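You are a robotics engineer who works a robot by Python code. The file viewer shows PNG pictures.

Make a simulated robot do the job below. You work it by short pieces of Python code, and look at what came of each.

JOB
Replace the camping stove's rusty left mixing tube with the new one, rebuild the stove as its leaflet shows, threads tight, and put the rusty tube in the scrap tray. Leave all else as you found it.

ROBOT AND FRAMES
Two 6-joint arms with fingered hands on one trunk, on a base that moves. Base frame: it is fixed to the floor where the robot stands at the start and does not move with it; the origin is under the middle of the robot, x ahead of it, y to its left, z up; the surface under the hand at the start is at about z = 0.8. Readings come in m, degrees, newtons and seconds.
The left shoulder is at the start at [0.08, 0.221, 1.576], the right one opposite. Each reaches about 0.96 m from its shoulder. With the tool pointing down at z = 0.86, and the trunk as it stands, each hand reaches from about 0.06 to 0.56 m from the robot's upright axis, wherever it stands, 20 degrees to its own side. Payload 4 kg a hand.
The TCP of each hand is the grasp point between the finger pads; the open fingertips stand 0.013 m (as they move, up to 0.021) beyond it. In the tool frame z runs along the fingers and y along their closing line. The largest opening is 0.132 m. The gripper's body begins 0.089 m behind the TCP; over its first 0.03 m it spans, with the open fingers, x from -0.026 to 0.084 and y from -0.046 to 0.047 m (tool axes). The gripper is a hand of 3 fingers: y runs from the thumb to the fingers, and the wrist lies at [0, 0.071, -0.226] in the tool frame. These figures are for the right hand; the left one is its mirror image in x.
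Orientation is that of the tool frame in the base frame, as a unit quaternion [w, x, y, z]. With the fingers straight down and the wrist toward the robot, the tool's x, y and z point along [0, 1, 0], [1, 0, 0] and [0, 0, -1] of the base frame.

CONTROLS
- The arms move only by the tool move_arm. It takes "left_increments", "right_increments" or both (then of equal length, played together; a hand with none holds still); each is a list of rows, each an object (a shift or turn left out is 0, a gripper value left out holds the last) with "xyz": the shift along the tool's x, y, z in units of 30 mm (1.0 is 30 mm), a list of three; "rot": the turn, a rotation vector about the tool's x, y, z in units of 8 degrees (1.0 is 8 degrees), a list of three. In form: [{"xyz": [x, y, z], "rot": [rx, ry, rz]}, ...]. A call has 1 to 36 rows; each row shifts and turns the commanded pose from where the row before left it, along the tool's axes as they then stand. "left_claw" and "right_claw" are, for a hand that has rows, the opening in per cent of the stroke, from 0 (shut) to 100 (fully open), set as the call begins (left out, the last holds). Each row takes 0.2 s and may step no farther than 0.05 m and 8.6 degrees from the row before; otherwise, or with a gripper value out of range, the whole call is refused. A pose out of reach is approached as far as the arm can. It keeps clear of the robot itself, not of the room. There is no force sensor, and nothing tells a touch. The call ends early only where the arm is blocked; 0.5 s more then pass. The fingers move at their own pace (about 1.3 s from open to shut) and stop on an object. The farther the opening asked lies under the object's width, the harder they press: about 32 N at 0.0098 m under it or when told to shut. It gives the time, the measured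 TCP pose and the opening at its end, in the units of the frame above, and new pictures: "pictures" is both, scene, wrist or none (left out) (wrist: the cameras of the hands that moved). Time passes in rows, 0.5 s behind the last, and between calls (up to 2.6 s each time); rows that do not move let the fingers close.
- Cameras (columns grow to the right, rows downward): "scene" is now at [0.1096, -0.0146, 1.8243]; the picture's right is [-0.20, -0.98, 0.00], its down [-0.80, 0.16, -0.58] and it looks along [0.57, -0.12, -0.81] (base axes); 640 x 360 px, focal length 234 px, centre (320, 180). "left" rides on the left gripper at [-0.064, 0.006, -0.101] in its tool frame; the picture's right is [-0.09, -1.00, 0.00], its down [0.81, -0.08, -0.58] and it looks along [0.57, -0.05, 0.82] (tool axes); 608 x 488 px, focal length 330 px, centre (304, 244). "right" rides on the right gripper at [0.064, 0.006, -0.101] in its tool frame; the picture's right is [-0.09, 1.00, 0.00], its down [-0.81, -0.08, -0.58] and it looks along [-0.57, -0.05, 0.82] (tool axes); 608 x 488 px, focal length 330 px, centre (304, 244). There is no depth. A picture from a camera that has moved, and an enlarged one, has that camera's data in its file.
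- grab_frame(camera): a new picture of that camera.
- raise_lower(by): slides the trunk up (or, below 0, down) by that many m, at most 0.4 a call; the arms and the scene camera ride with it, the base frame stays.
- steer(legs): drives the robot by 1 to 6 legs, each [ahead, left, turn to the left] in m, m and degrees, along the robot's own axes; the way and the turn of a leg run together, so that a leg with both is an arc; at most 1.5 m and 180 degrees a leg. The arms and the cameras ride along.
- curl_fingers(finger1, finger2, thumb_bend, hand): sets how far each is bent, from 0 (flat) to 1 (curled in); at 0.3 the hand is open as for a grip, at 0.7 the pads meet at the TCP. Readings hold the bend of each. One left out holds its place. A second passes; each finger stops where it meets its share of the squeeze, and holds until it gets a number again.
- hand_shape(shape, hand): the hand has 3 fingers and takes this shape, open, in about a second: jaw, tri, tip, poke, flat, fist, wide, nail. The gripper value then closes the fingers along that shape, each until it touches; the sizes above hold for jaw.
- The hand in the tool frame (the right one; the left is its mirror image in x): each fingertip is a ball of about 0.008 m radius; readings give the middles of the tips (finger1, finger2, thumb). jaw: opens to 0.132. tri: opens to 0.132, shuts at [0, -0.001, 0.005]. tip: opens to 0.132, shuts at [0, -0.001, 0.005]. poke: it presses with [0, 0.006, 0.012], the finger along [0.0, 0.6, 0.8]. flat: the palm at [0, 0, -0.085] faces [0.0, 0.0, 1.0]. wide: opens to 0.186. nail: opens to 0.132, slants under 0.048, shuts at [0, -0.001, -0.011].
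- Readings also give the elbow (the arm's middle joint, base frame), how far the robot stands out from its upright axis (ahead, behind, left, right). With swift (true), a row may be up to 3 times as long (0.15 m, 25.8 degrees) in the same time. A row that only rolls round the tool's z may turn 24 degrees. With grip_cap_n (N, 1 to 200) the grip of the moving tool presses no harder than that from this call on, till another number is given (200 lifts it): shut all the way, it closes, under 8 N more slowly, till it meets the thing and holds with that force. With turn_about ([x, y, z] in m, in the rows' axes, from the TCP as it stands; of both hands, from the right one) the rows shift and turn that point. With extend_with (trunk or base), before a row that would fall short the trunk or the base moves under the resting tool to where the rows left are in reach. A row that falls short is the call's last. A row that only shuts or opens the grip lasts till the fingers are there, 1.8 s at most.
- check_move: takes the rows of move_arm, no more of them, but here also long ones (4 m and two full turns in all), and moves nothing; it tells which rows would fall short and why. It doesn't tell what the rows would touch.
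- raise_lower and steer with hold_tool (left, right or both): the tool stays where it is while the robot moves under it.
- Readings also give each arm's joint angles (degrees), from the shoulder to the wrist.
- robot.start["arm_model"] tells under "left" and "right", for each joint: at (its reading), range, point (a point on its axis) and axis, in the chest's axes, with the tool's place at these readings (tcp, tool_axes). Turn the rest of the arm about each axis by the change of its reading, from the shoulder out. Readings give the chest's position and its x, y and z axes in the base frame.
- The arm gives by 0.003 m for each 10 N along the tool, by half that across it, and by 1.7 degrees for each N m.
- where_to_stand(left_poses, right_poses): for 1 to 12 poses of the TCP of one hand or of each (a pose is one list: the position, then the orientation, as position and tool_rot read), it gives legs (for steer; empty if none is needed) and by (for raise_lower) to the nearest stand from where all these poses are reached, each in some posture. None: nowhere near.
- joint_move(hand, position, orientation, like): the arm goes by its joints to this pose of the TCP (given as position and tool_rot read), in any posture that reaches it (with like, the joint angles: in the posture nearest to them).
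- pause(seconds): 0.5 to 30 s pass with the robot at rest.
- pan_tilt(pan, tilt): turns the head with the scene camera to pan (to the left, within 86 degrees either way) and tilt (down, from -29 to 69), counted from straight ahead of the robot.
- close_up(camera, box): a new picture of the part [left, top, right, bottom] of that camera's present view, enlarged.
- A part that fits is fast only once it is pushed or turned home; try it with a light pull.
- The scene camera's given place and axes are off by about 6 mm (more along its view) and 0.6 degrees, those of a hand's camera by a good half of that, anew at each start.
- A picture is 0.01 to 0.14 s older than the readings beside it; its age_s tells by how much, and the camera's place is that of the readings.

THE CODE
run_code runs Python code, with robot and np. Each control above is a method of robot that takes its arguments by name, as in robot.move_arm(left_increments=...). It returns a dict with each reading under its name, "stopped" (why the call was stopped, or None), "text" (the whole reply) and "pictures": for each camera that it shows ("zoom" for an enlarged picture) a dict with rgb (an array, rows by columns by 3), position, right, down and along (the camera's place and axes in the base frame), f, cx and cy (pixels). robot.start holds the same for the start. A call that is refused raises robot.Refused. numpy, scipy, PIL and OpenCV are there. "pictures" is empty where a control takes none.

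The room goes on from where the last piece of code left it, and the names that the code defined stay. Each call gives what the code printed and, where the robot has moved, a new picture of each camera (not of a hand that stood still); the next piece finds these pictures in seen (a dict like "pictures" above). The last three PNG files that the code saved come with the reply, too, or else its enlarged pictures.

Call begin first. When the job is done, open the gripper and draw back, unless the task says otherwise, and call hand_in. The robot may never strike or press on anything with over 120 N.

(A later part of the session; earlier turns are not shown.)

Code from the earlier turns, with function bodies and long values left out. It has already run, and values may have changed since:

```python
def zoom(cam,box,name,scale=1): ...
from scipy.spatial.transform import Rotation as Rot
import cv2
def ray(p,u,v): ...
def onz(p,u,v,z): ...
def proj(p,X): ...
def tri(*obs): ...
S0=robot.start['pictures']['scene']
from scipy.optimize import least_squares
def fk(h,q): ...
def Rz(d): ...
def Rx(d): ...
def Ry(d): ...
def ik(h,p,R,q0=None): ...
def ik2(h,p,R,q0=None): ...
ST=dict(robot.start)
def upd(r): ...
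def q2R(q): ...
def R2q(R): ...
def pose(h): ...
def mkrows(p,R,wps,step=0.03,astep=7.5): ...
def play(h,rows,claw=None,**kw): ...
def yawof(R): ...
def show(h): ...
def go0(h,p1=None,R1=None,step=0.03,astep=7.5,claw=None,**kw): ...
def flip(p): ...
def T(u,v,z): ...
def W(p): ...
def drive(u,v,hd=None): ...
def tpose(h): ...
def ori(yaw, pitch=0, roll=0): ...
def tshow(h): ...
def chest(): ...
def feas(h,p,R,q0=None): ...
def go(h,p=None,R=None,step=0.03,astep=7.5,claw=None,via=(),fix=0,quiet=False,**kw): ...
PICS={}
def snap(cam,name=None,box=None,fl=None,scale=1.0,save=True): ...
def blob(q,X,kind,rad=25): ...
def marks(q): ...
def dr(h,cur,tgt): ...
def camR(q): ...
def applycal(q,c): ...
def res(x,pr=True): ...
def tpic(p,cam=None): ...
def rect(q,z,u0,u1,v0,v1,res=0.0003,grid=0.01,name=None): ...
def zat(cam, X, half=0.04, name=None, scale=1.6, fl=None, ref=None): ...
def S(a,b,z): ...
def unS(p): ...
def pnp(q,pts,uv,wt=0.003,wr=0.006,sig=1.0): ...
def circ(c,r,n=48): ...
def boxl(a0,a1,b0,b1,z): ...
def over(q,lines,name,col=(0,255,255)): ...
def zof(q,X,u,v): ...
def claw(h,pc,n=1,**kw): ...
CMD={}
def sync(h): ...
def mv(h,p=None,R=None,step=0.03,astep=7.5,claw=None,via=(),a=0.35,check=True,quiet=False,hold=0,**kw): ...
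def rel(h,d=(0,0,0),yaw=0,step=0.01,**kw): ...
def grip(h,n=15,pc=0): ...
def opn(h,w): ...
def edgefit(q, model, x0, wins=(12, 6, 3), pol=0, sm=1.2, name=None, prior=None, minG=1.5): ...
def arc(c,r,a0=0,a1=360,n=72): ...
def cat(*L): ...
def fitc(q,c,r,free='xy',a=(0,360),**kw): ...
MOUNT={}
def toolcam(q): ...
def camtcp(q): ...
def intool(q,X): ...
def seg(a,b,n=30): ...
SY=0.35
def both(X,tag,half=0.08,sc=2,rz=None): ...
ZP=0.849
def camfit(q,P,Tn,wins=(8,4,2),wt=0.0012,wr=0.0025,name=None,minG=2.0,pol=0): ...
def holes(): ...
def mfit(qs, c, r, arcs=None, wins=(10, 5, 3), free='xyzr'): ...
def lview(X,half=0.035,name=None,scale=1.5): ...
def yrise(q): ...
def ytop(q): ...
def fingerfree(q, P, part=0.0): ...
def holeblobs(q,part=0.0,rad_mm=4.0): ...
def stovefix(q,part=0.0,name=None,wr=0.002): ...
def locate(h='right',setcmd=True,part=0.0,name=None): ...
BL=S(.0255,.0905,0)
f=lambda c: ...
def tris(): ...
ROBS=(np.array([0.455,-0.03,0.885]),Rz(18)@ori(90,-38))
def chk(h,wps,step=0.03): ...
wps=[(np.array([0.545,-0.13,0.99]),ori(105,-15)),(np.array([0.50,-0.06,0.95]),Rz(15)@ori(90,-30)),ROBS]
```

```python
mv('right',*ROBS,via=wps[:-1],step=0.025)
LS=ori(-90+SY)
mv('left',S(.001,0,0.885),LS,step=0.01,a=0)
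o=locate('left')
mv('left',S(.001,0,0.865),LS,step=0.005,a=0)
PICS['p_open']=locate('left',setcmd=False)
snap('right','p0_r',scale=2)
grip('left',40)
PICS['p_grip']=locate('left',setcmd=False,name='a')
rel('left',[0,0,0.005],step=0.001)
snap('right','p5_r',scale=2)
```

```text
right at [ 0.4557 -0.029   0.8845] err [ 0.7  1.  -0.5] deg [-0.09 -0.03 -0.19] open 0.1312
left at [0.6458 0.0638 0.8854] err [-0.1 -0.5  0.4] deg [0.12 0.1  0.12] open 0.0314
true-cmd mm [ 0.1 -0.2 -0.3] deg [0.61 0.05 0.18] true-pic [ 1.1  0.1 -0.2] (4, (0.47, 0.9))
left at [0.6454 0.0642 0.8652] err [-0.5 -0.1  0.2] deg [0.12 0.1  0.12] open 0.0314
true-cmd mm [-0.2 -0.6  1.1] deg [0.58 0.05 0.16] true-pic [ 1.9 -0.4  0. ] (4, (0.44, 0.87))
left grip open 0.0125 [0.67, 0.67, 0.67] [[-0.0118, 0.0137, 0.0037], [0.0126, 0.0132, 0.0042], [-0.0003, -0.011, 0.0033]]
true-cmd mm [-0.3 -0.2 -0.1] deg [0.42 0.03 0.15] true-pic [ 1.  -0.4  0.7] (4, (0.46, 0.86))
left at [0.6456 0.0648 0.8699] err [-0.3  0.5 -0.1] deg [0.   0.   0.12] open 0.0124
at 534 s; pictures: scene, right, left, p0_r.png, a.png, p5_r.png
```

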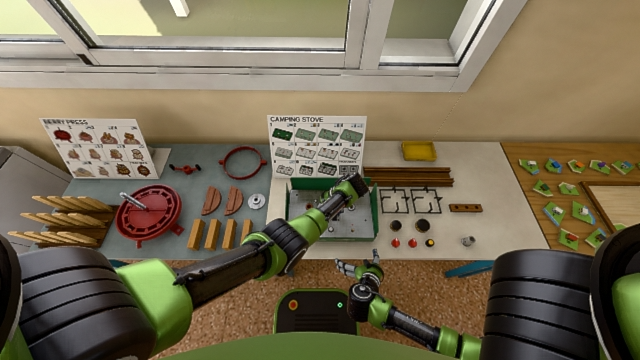

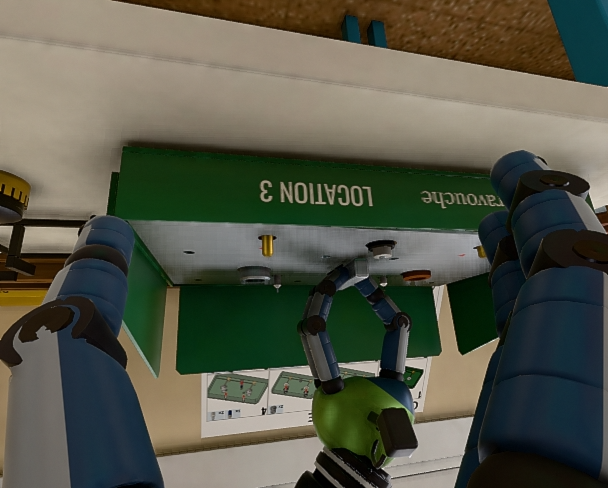

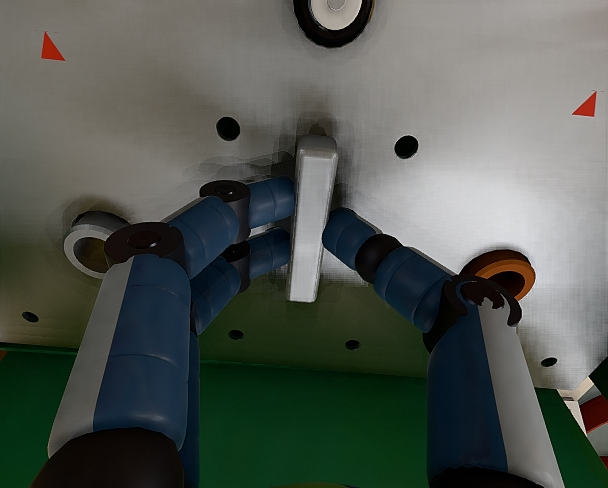

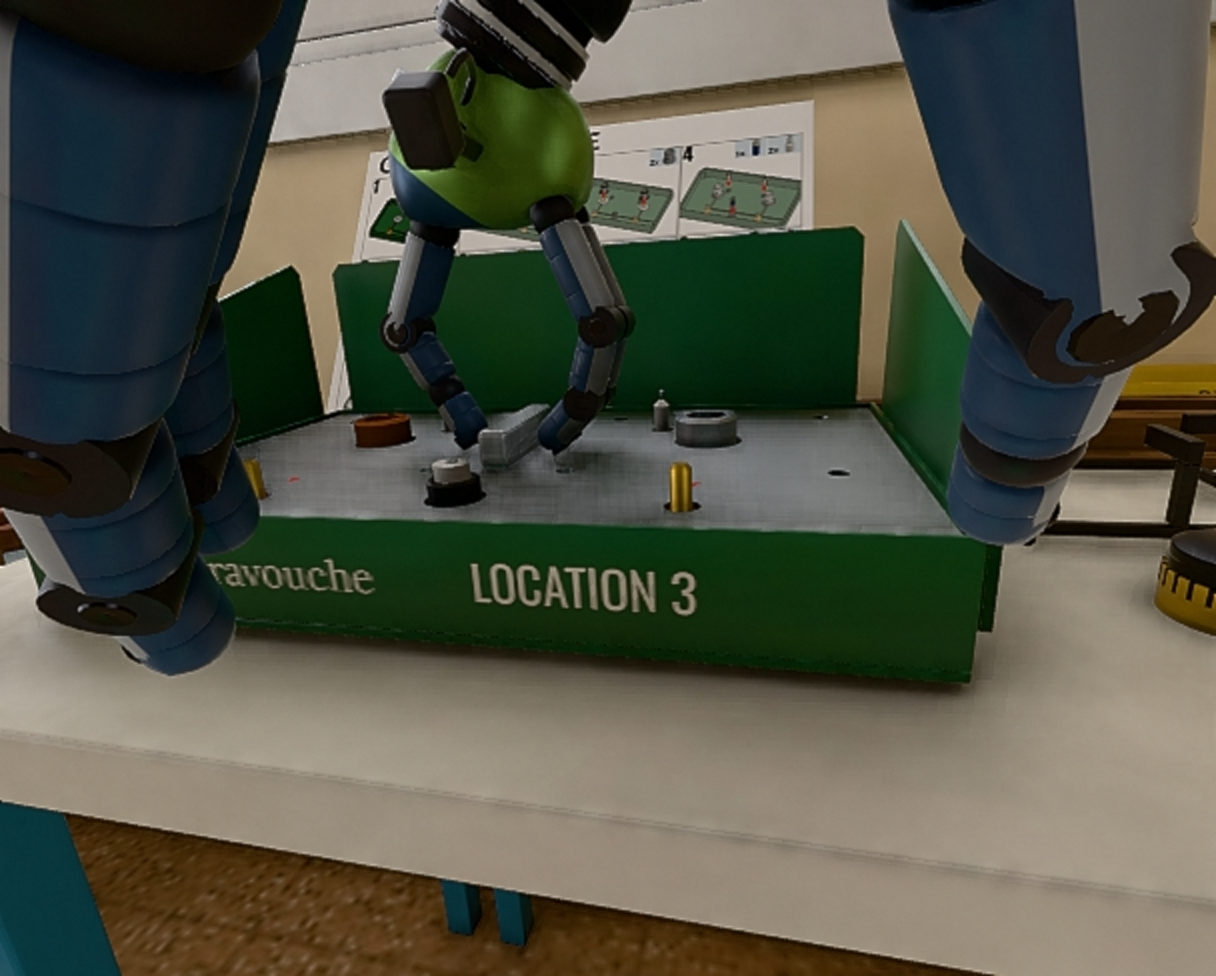

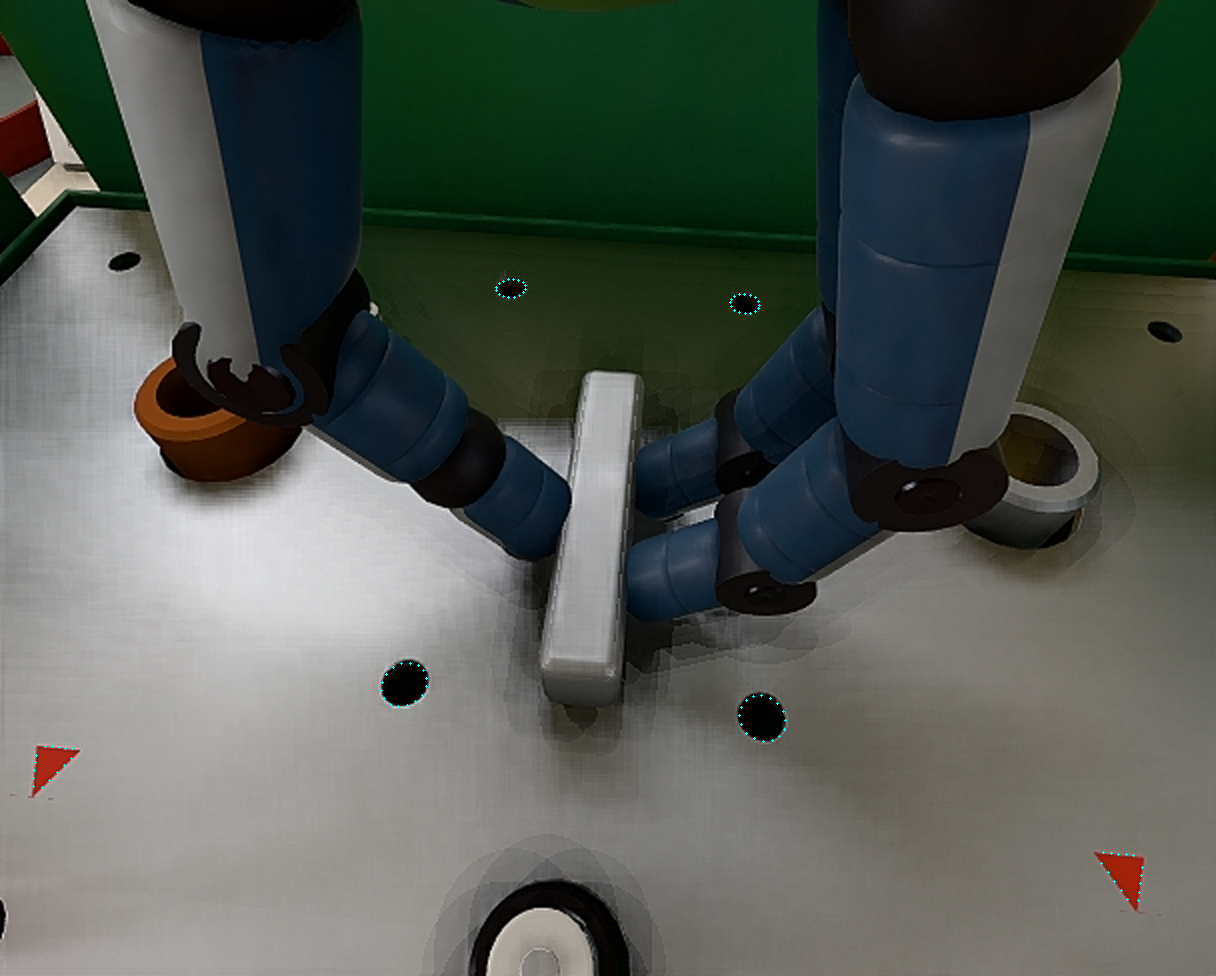

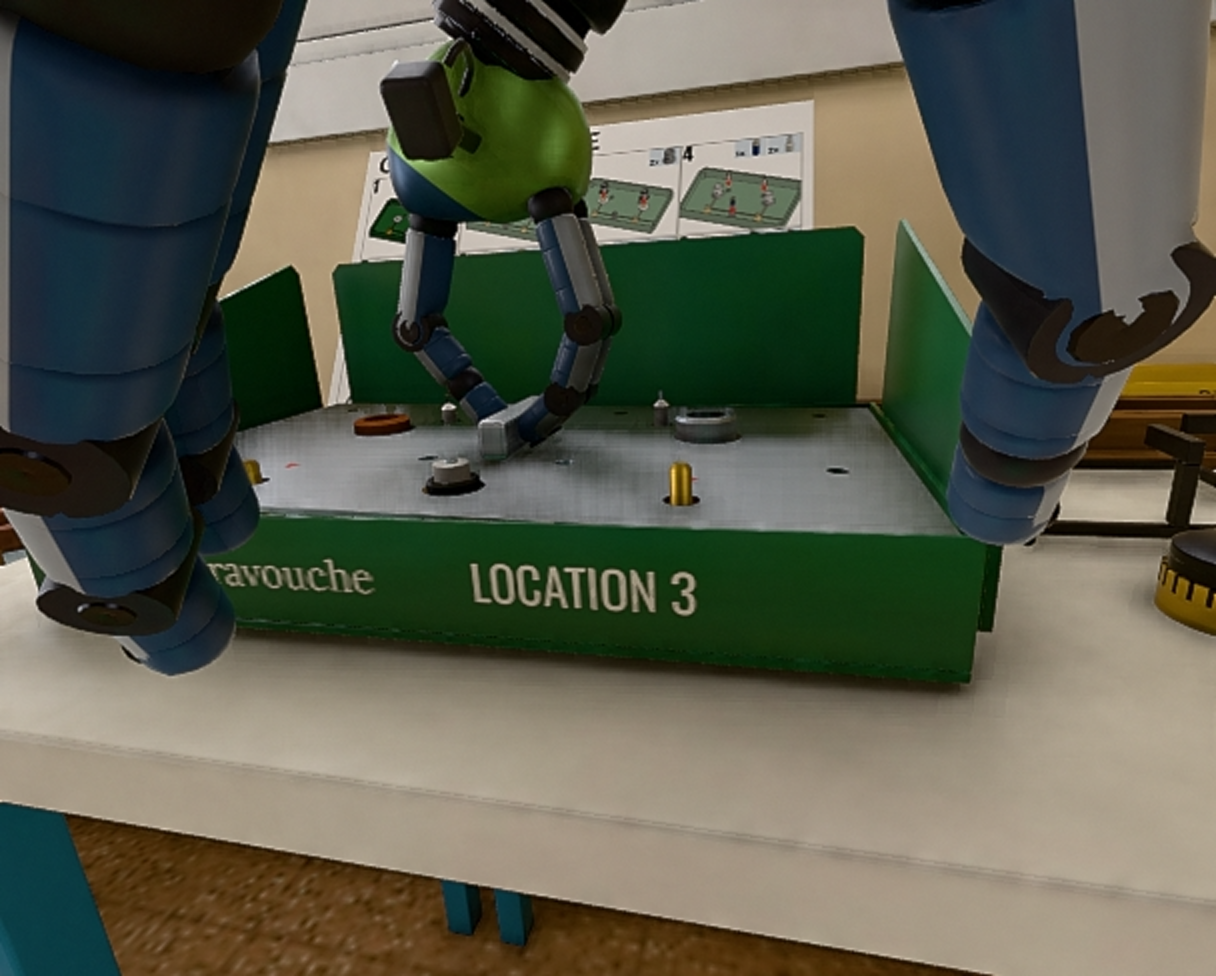

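```python
def withtcp(q,p,R):
    Rm,pm=MOUNT[q['cam']]; o=dict(q); o['position']=p+R@pm; Rn=(R@Rm)*(np.array([-1,-1,1]) if q.get('fl') else 1); o['right'],o['down'],o['along']=Rn.T; return o
INH=camtcp(PICS['p_grip'])   # TCP pose relative to the plate lying in its seat
def holeblobs2(q,rad_mm=5):
    global fingerfree
    ff=fingerfree; fingerfree=lambda q,P,part=0: np.ones(len(P),bool)
    try: B=holeblobs(q,rad_mm=rad_mm)
    finally: fingerfree=ff
    return B
def triblobs(q):
    out=[]
    for sb in(-1,1):
        X=S(-.0512,sb*.09,ZP); u,v=proj(q,X); H,Wd=q['rgb'].shape[:2]
        x0,x1,y0,y1=max(0,int(u)-60),min(Wd,int(u)+60),max(0,int(v)-60),min(H,int(v)+60)
        if x1-x0<30 or y1-y0<30: continue
        a=q['rgb'][y0:y1,x0:x1].astype(float); m=(a[...,0]>1.7*a[...,1])&(a[...,0]>80)
        n,l,st,c=cv2.connectedComponentsWithStats(m.astype(np.uint8))
        if n>1:
            i=1+np.argmax(st[1:,4])
            if st[i,4]>100: out.append((X,c[i]+[x0,y0],None))
    return out
def inhand(name=None,upd_=True):
    global INH
    q=snap('left',scale=2); o=withtcp(q,*INH); B=holeblobs2(o)+triblobs(o)
    f=lambda c: np.r_[(proj(applycal(o,c),np.array([b[0] for b in B]))-np.array([b[1] for b in B])).ravel(),c[:3]/0.01,c[3:]/0.05]
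    s=least_squares(f,np.zeros(6),x_scale=0.001,loss='soft_l1'); o=applycal(o,s.x); p,R=camtcp(o)
    if upd_: INH=(p,R)
    if name: over(o,[b[0] for b in B],name)
    pc,Rc=CMD['left']; Rp=Rc@R.T; c=pc+Rp@(S(0,0,ZP)-p)
    print('n',len(B),'rms %.2f'%np.std(s.fun[:-6]),'tcp in plate',np.round(unS(p)*1000,1),'plate rot',np.round(np.degrees(Rot.from_matrix(Rp).as_rotvec()),2),'centre',np.round(unS(c)*1000,1))
    return Rp,c
o=PICS['p_grip']; B=holeblobs2(o)+triblobs(o); print(len(B),[np.round(proj(o,b[0])-b[1],1) for b in B])
inhand()
rel('left',[0,0,0.005],step=0.001)
inhand('a')
snap('right','b',scale=2)
```

```text
8 [array([1. , 1.3]), array([-0.7,  1.3]), array([1.7, 0.3]), array([0.7, 0. ]), array([-0.8,  0.2]), array([-1.3,  0.7]), array([-0.3, -1.2]), array([ 0.4, -0.8])]
n 8 rms 0.94 tcp in plate [  0.5   0.1 865. ] plate rot [ 0.95  0.06 -0.23] centre [  0.5   0.2 854. ]
left at [0.6452 0.0644 0.8746] err [-0.7  0.1 -0.4] deg [0. 0. 0.] open 0.0124
n 8 rms 0.95 tcp in plate [  0.5   0.  865. ] plate rot [ 1.71  0.16 -0.04] centre [  0.5   0.4 859. ]
at 536 s; pictures: scene, left, a.png, b.png
```

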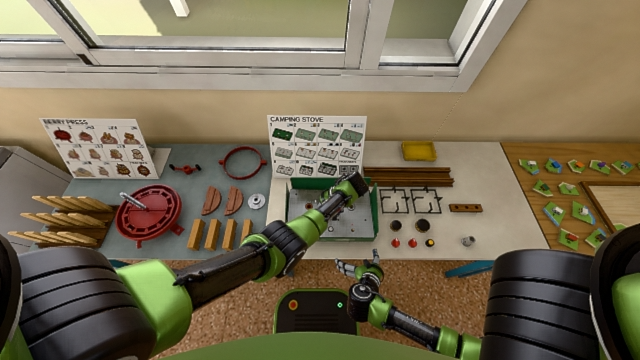

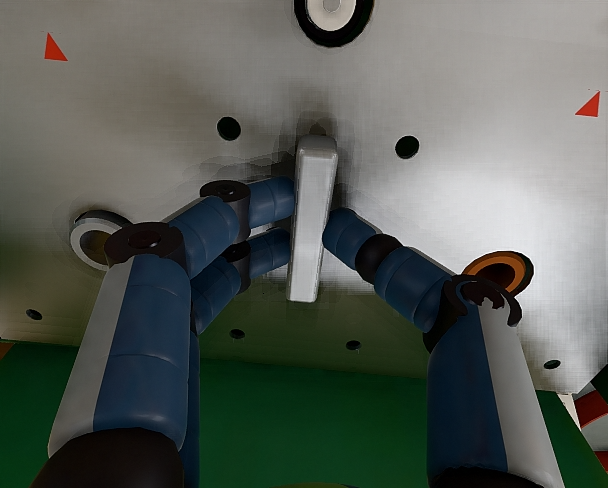

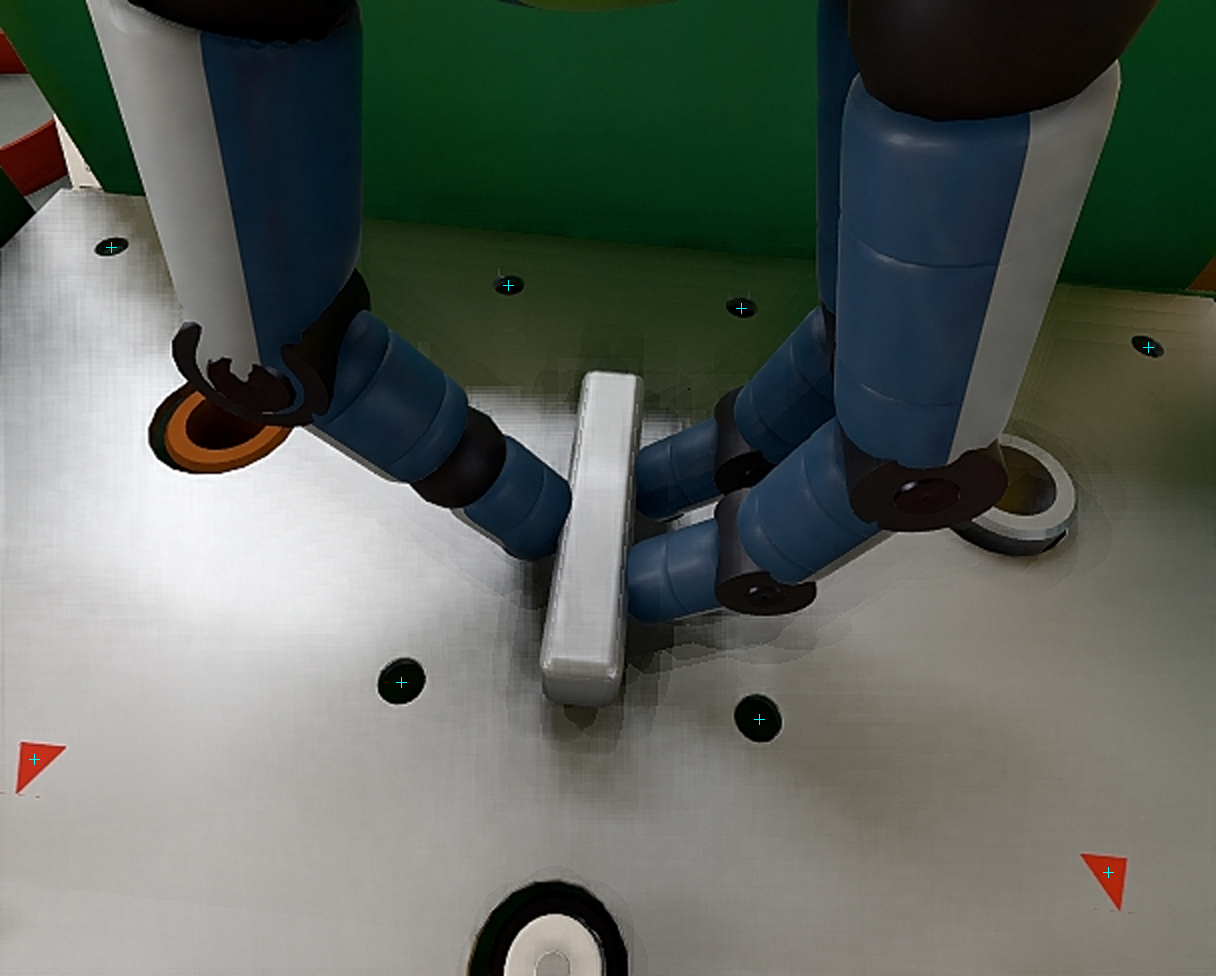

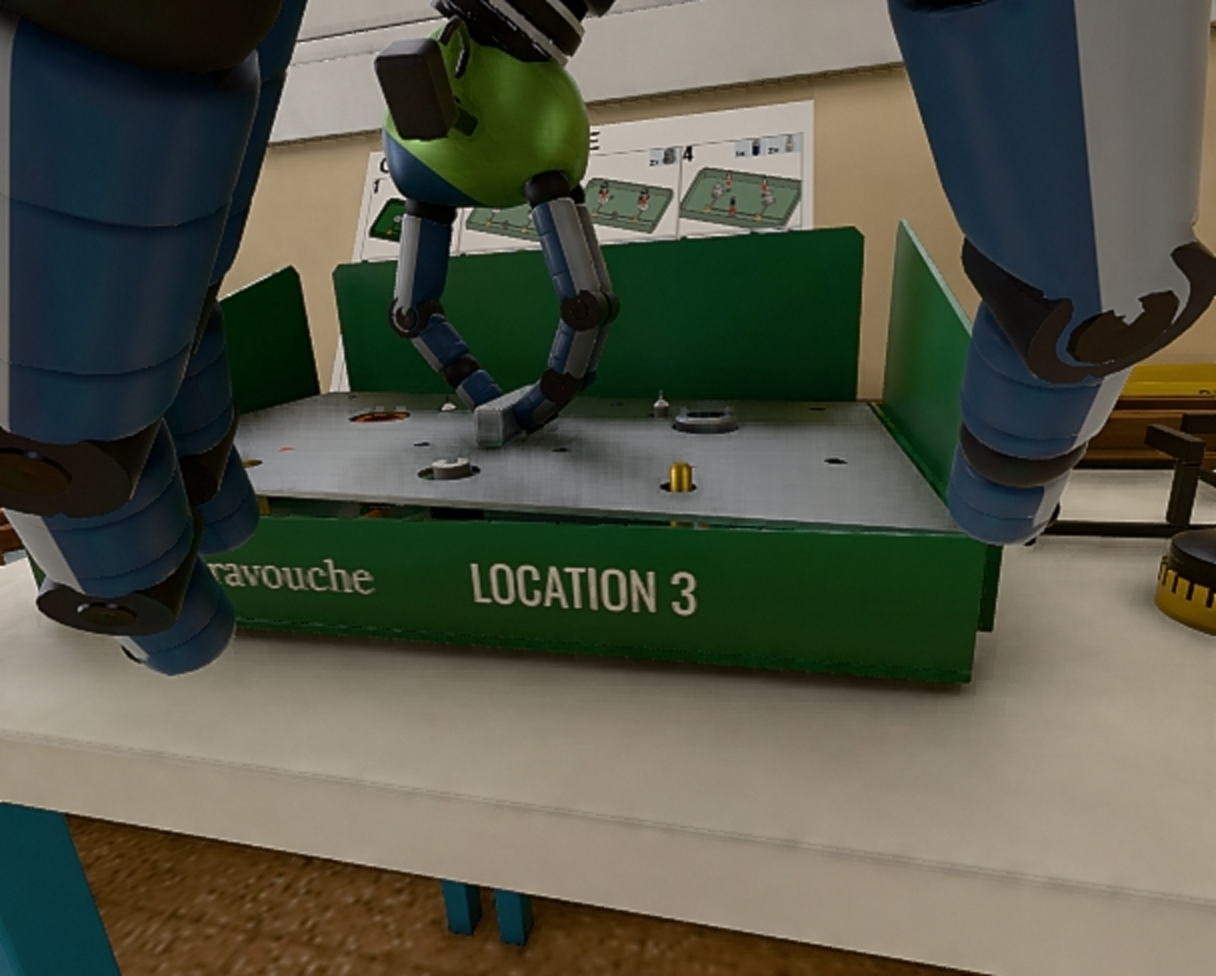

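```python
def rollplate(h,deg,dz=0,pitch=0,yaw=0,d=(0,0,0),step=0.0015,**kw):
    p,R=CMD[h]; c=p+np.array([0,0,-0.016]); Q=Rz(yaw)@Ry(pitch)@Rx(deg)
    return mv(h,c+Q@(p-c)+[0,0,dz]+np.array(d),Q@R,step=step,astep=0.5,a=0,check=False,**kw)
rollplate('left',-2.0,0.003); inhand()
rel('left',[0,0,0.007],step=0.0015); inhand()
PICS['p20_l']=snap('left',scale=2); snap('right','p20_r',scale=2)
rel('left',[0,0,0.015],step=0.002); inhand()
PICS['p35_l']=snap('left',scale=2); snap('right','p35_r',scale=2)
P35=(CMD['left'][0].copy(),CMD['left'][1].copy())
```

```text
left at [0.6451 0.0654 0.8772] err [-0.8  0.5 -0.8] deg [-0.05  0.18  0.12] open 0.0124
n 8 rms 1.01 tcp in plate [  0.5   0.  865. ] plate rot [-0.16  0.11 -0.04] centre [  0.5   0.5 862. ]
left at [0.6447 0.0659 0.8834] err [-1.2  1.  -1.6] deg [-0.06  0.06  0.12] open 0.0123
n 8 rms 1.01 tcp in plate [  0.5  -0.1 865.1] plate rot [-0.23  0.24 -0.14] centre [  0.5   0.6 868.9]
left at [0.6446 0.0658 0.899 ] err [-1.3  0.9 -1. ] deg [-0.05  0.18  0.12] open 0.0123
n 8 rms 1.09 tcp in plate [  0.5  -0.1 865.1] plate rot [-0.13  0.16 -0.1 ] centre [  0.4   0.6 883.9]
at 540 s; pictures: scene, left, p20_r.png, p35_r.png
```

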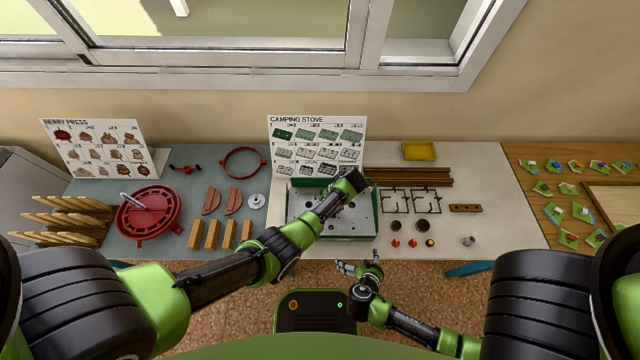

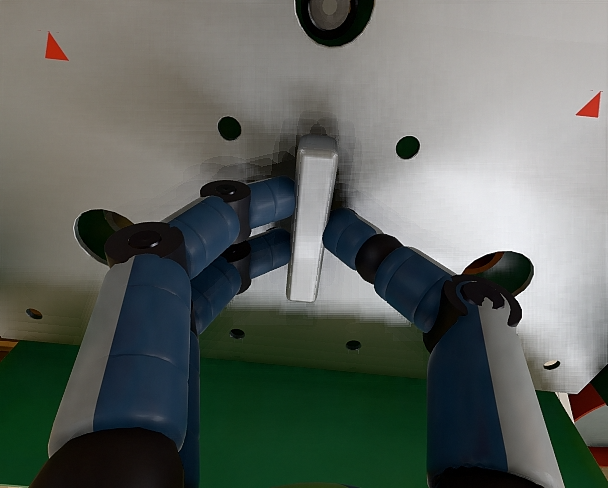

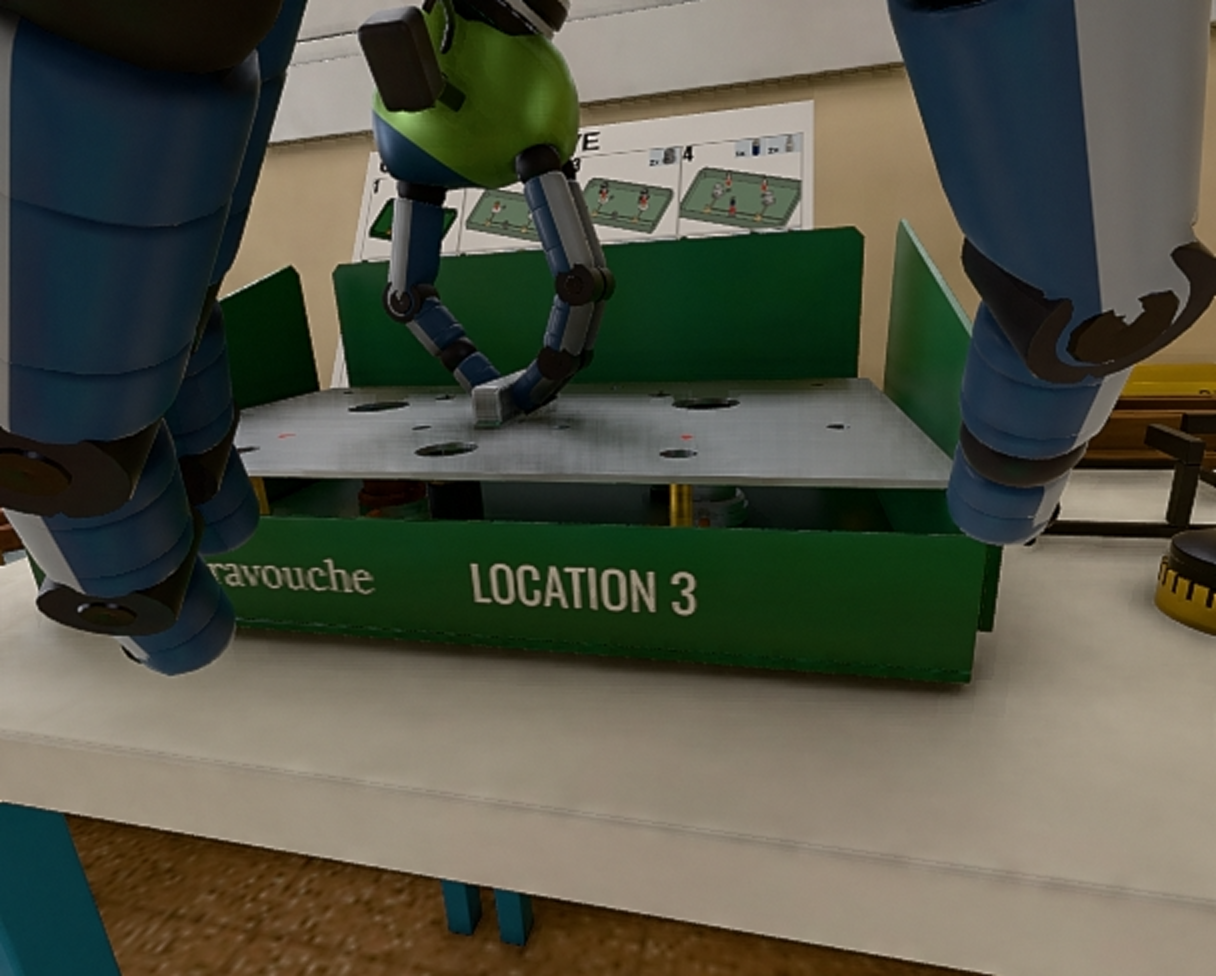

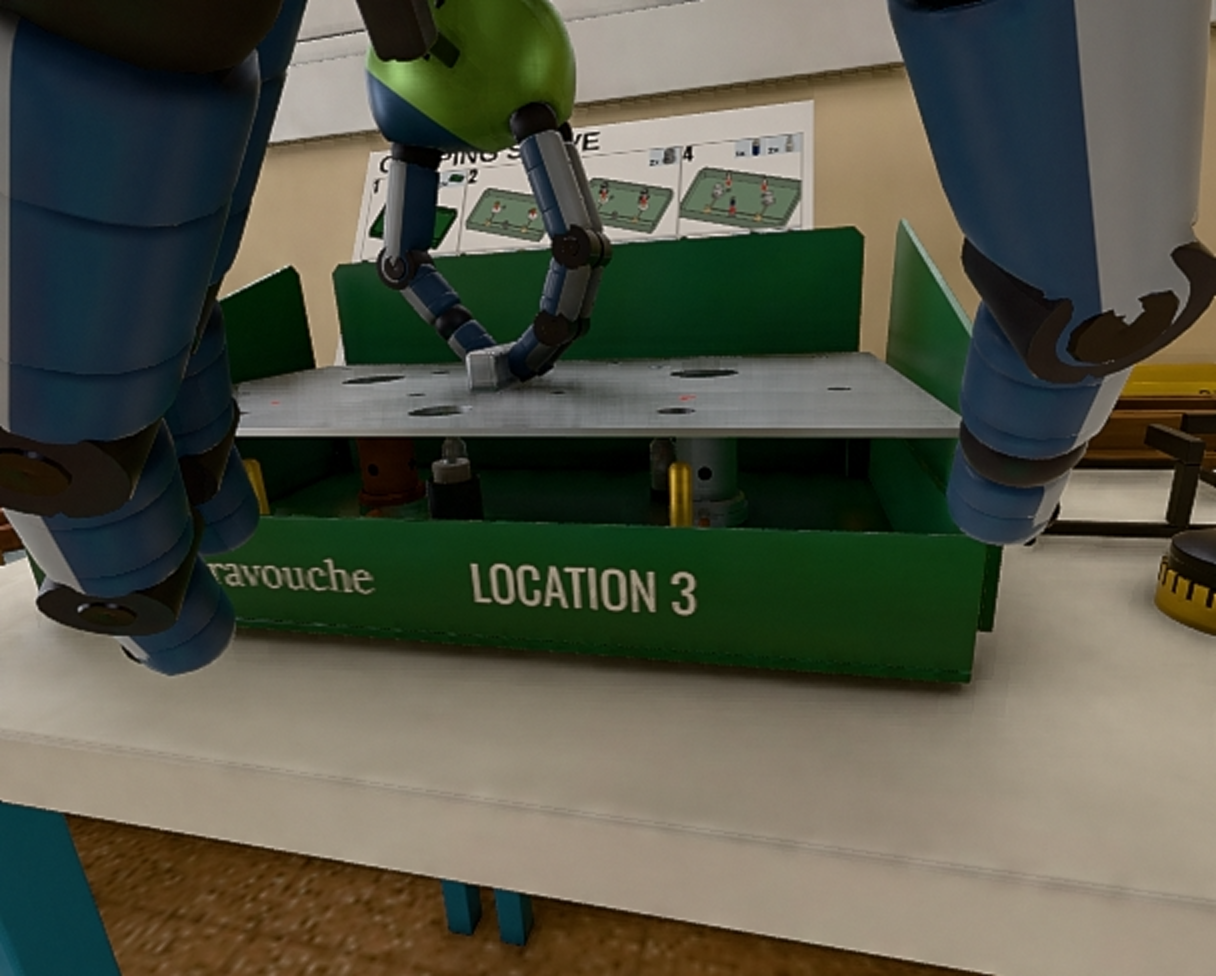

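```python
sc=tpic(robot.grab_frame(camera='scene')['pictures']['scene'],'scene'); print('press screw top',tri((sc,120,194),(tpic(S0),3,278)))
ROBS_CMD=(CMD['right'][0].copy(),CMD['right'][1].copy())
mv('right',[0.57,-0.25,1.0],ori(108,-8),via=wps[1::-1],step=0.025)
p,R=CMD['left']; RP=R.copy()
for z in (0.92,0.93,0.94,0.95): print(z,feas('left',[p[0]-0.012,p[1],z],R))
mv('left',[p[0]-0.012,p[1],0.93],R,step=0.004,a=0)
r=upd(robot.raise_lower(by=0.04)); sync('right'); CMD['left']=(CMD['left'][0]+[0,0,0.04],CMD['left'][1]); tshow('left'); print(chest()[0],ST['trunk travel left (down, up)'])
inhand('a')
print(feas('left',[p[0]-0.03,p[1],0.99],Rz(-3)@R),feas('left',[p[0]-0.06,p[1]+0.05,1.0],Rz(-5)@R))
```

```text
press screw top (array([0.6382, 0.8321, 1.0382]), [0.3, 0.3])
right at [ 0.571  -0.2525  0.9997] err [ 1.  -2.5 -0.3] deg [ 0.2  -0.03 -0.  ] open 0.1312
0.92 (array([ -42.,   22.,   63.,  -29., -110.,  -52.]), 0.0)
0.93 (array([ -42.,   22.,   65.,  -30., -112.,  -53.]), 0.0)
0.94 (array([ -42.,   22.,   67.,  -30., -113.,  -54.]), 0.0)
0.95 (array([ -42.,   21.,   69.,  -30., -115.,  -55.]), 0.0)
left at [0.6328 0.0658 0.9298] err [-1.1  0.9 -0.2] deg [-0.06  0.06  0.12] open 0.0116
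left [0.6343 0.0638 0.9695] yaw -89.53 z [-0.0031 -0.0358 -0.9994] open 0.0116 q [-41.7, 21.5, 0.0, 66.5, -29.7, -112.5, -53.8]
[0.1726 0.1197 1.583 ] [-0.837, 0.003]
n 8 rms 0.94 tcp in plate [  0.5  -0.5 865.2] plate rot [-0.93  0.24  0.13] centre [-11.5   0.9 953.8]
(array([ -43.,   18.,   74.,  -31., -115.,  -58.]), 0.28) (array([ -41.,    8.,   90.,  -34., -115.,  -65.]), 1.05)
at 547 s; pictures: scene, right, left, a.png
```

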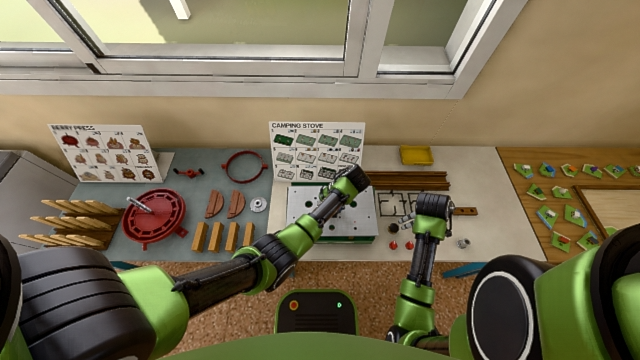

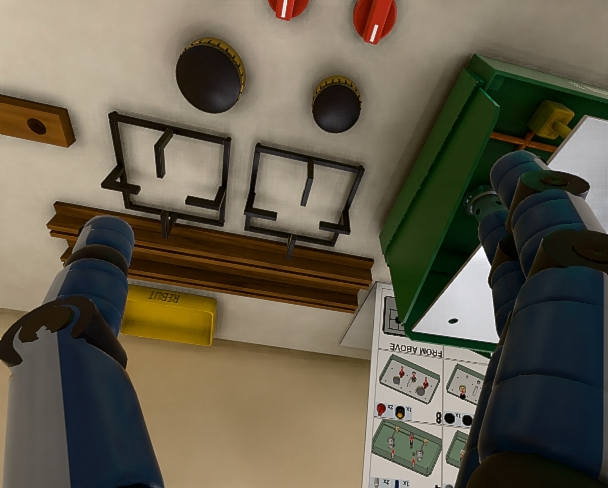

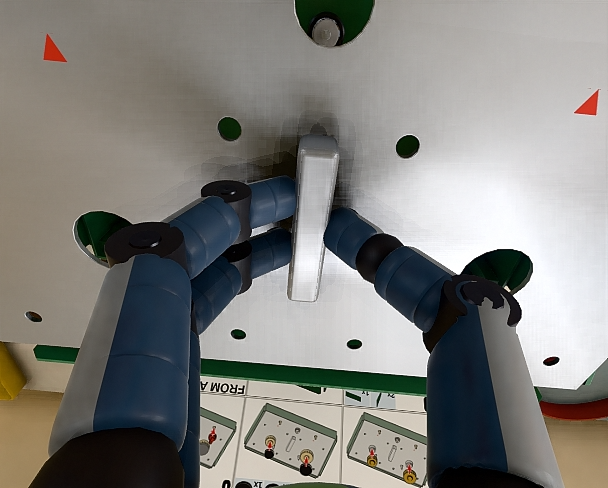

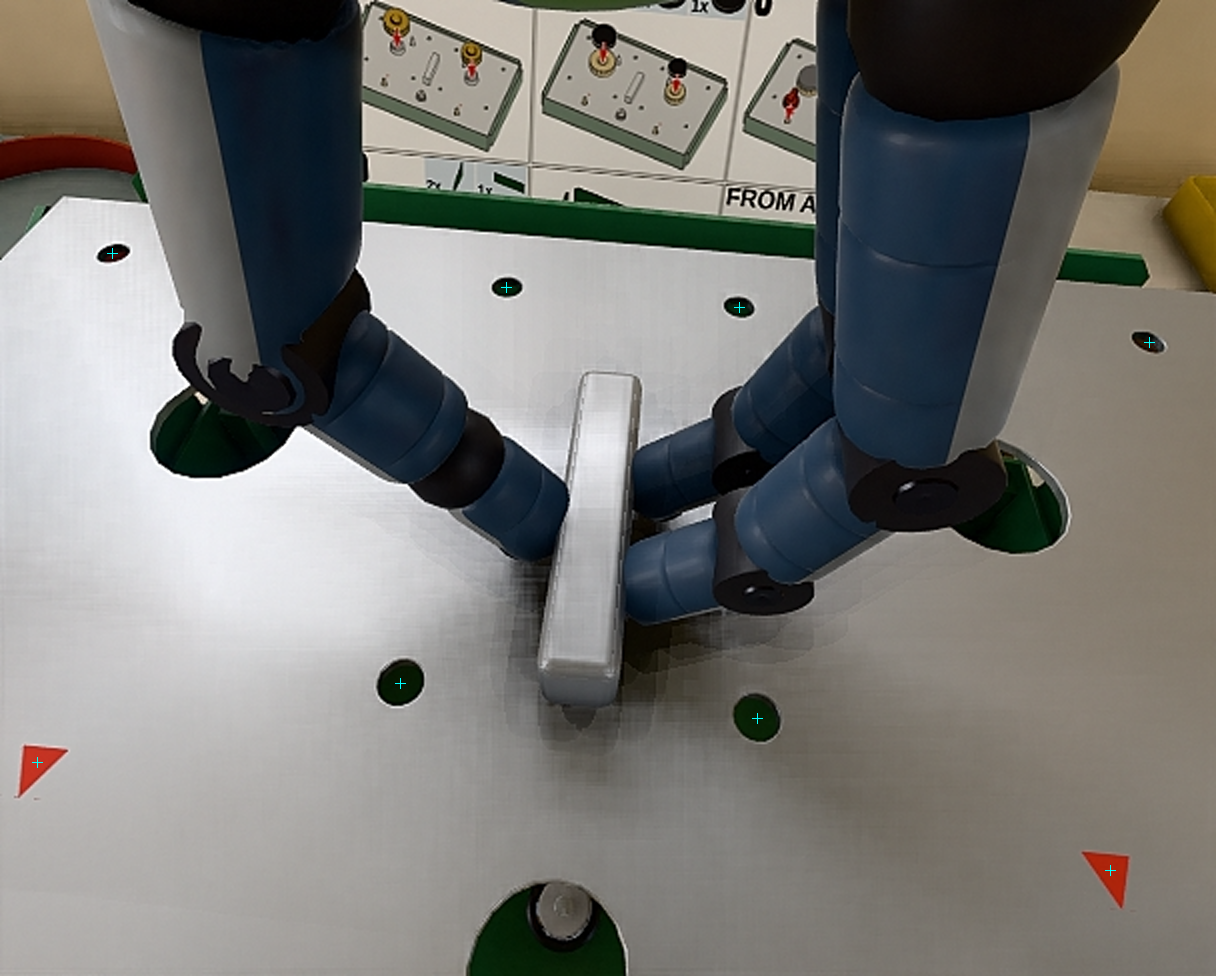

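```python
PLW=[(np.array([0.634,0.065,0.97]),RP),(np.array([0.595,0.07,0.972]),Rz(-3)@RP),(np.array([0.585,0.10,0.992]),Rz(-10)@RP),(np.array([0.57,0.25,1.02]),Rz(-8)@RP),(np.array([0.55,0.52,1.05]),RP)]
print([feas('left',*w) for w in PLW]); r=chk('left',PLW[1:],0.03)
if 'every row' in r['text']:
    mv('left',*PLW[2],via=PLW[1:2],step=0.006,astep=1.5,a=0)
    snap('right','a',scale=1.5)
    mv('left',*PLW[4],via=PLW[3:4],step=0.014,astep=1.5,a=0)
    inhand()
    r=upd(robot.raise_lower(by=-0.05)); sync('right'); CMD['left']=(CMD['left'][0]-[0,0,0.05],CMD['left'][1]); tshow('left'); print(chest()[0])
```

```text
[(array([ -41.,   22.,   66.,  -30., -112.,  -54.]), 0.0), (array([ -44.,   16.,   75.,  -30., -115.,  -56.]), 0.0), (array([ -43.,   10.,   86.,  -35., -115.,  -67.]), 0.0), (array([ -26.,   -5.,  108.,  -39., -112.,  -84.]), 0.0), (array([  21.,   -8.,  116.,  -35.,  -92., -117.]), 0.0)]
20 every row is in reach
left fingertips at the last pose, as now bent (base frame): [[0.439, 0.594, 1.045], [0.463, 0.598, 1.045], [0.446, 0.621, 1.045]]
left at [0.5827 0.1011 0.9908] err [-2.3  1.1 -1.2] deg [ 0.05 -0.01 -0.09] open 0.0116
left at [0.5494 0.5218 1.0498] err [-0.6  1.8 -0.2] deg [-0.17  0.18 -0.11] open 0.0117
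n 8 rms 2.16 tcp in plate [  0.3  -0.8 865.6] plate rot [-0.96  0.54  0.35] centre [ -92.6  456.8 1033.4]
left [0.5499 0.5209 1.0009] yaw -89.76 z [-0.0033 -0.0378 -0.9993] open 0.0117 q [20.6, -8.0, 0.0, 116.4, -35.1, -92.5, -117.3]
[0.1722 0.1221 1.5339]
at 558 s; pictures: scene, right, left, a.png
```

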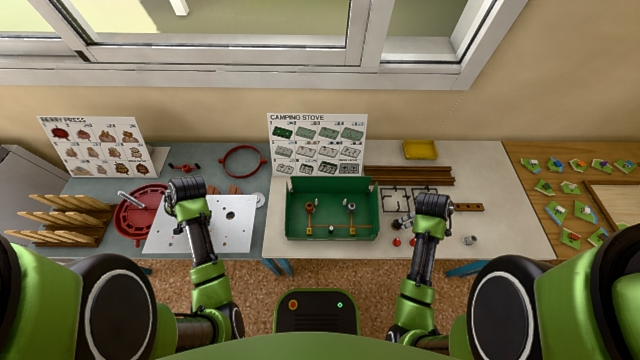

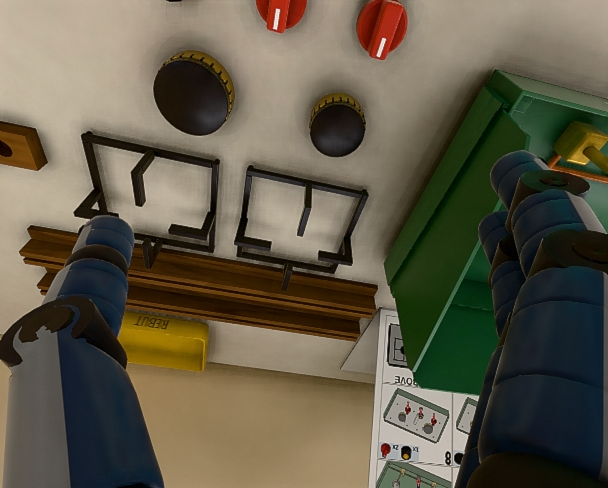

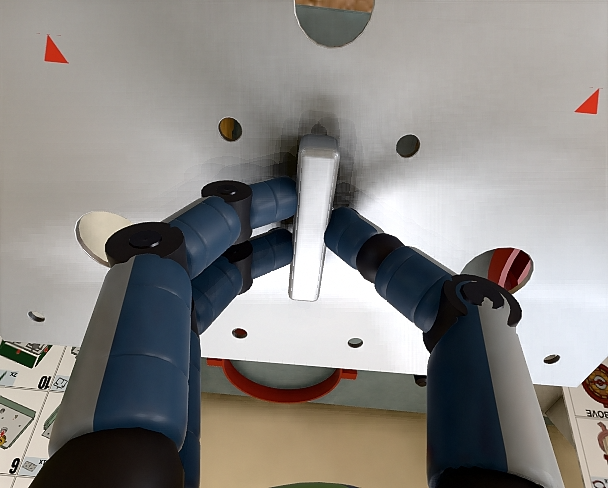

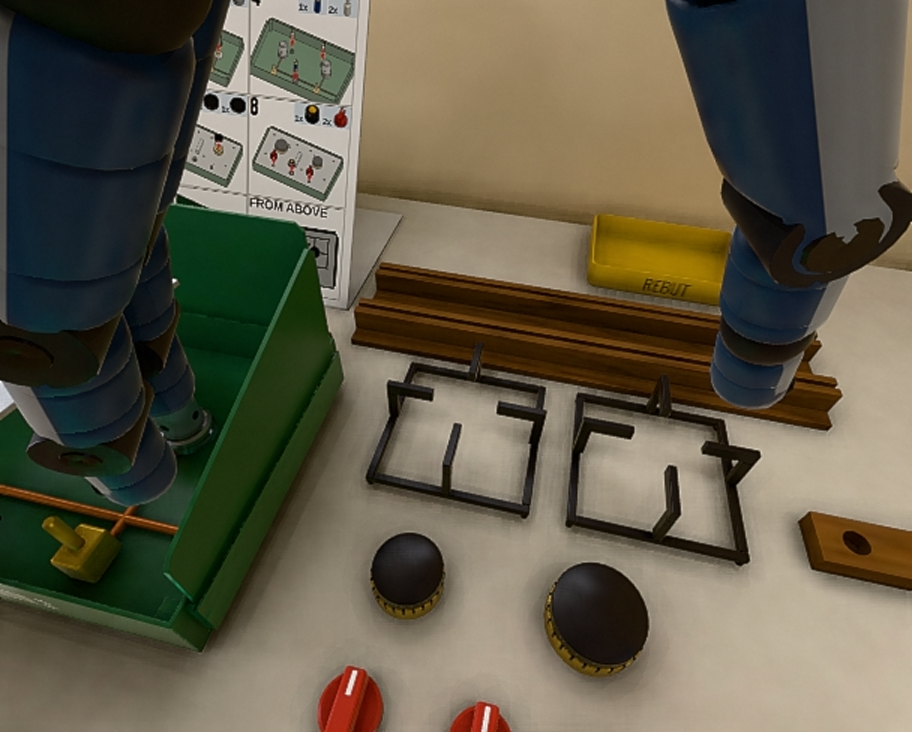

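```python
mv('right',[0.60,0.06,0.96],ori(112),via=[([0.60,-0.15,0.985],ori(108)),([0.60,0.0,0.975],ori(110))],claw=100)
i1=snap('right','in1',scale=2)
mv('right',[0.60,0.15,0.90],ori(100),claw=45)
i2=zat('right',BL+[0,0,0.835],0.06,'in2',2)
mv('right',BL+[0,0,0.90],ori(100))
i3=snap('right','in3',scale=2)
```

```text
right at [0.6019 0.0589 0.9585] err [ 1.9 -1.1 -1.5] deg [-0.1  -0.13 -0.26] open 0.1312
right at [0.6004 0.1478 0.8989] err [ 0.4 -2.2 -1.1] deg [-0.11  0.11  0.08] open 0.0605
right at [0.6703 0.1535 0.8976] err [ 0.4 -1.4 -2.4] deg [0.   0.23 0.19] open 0.0597
at 565 s; pictures: scene, right, in1.png, in2.png, in3.png
```

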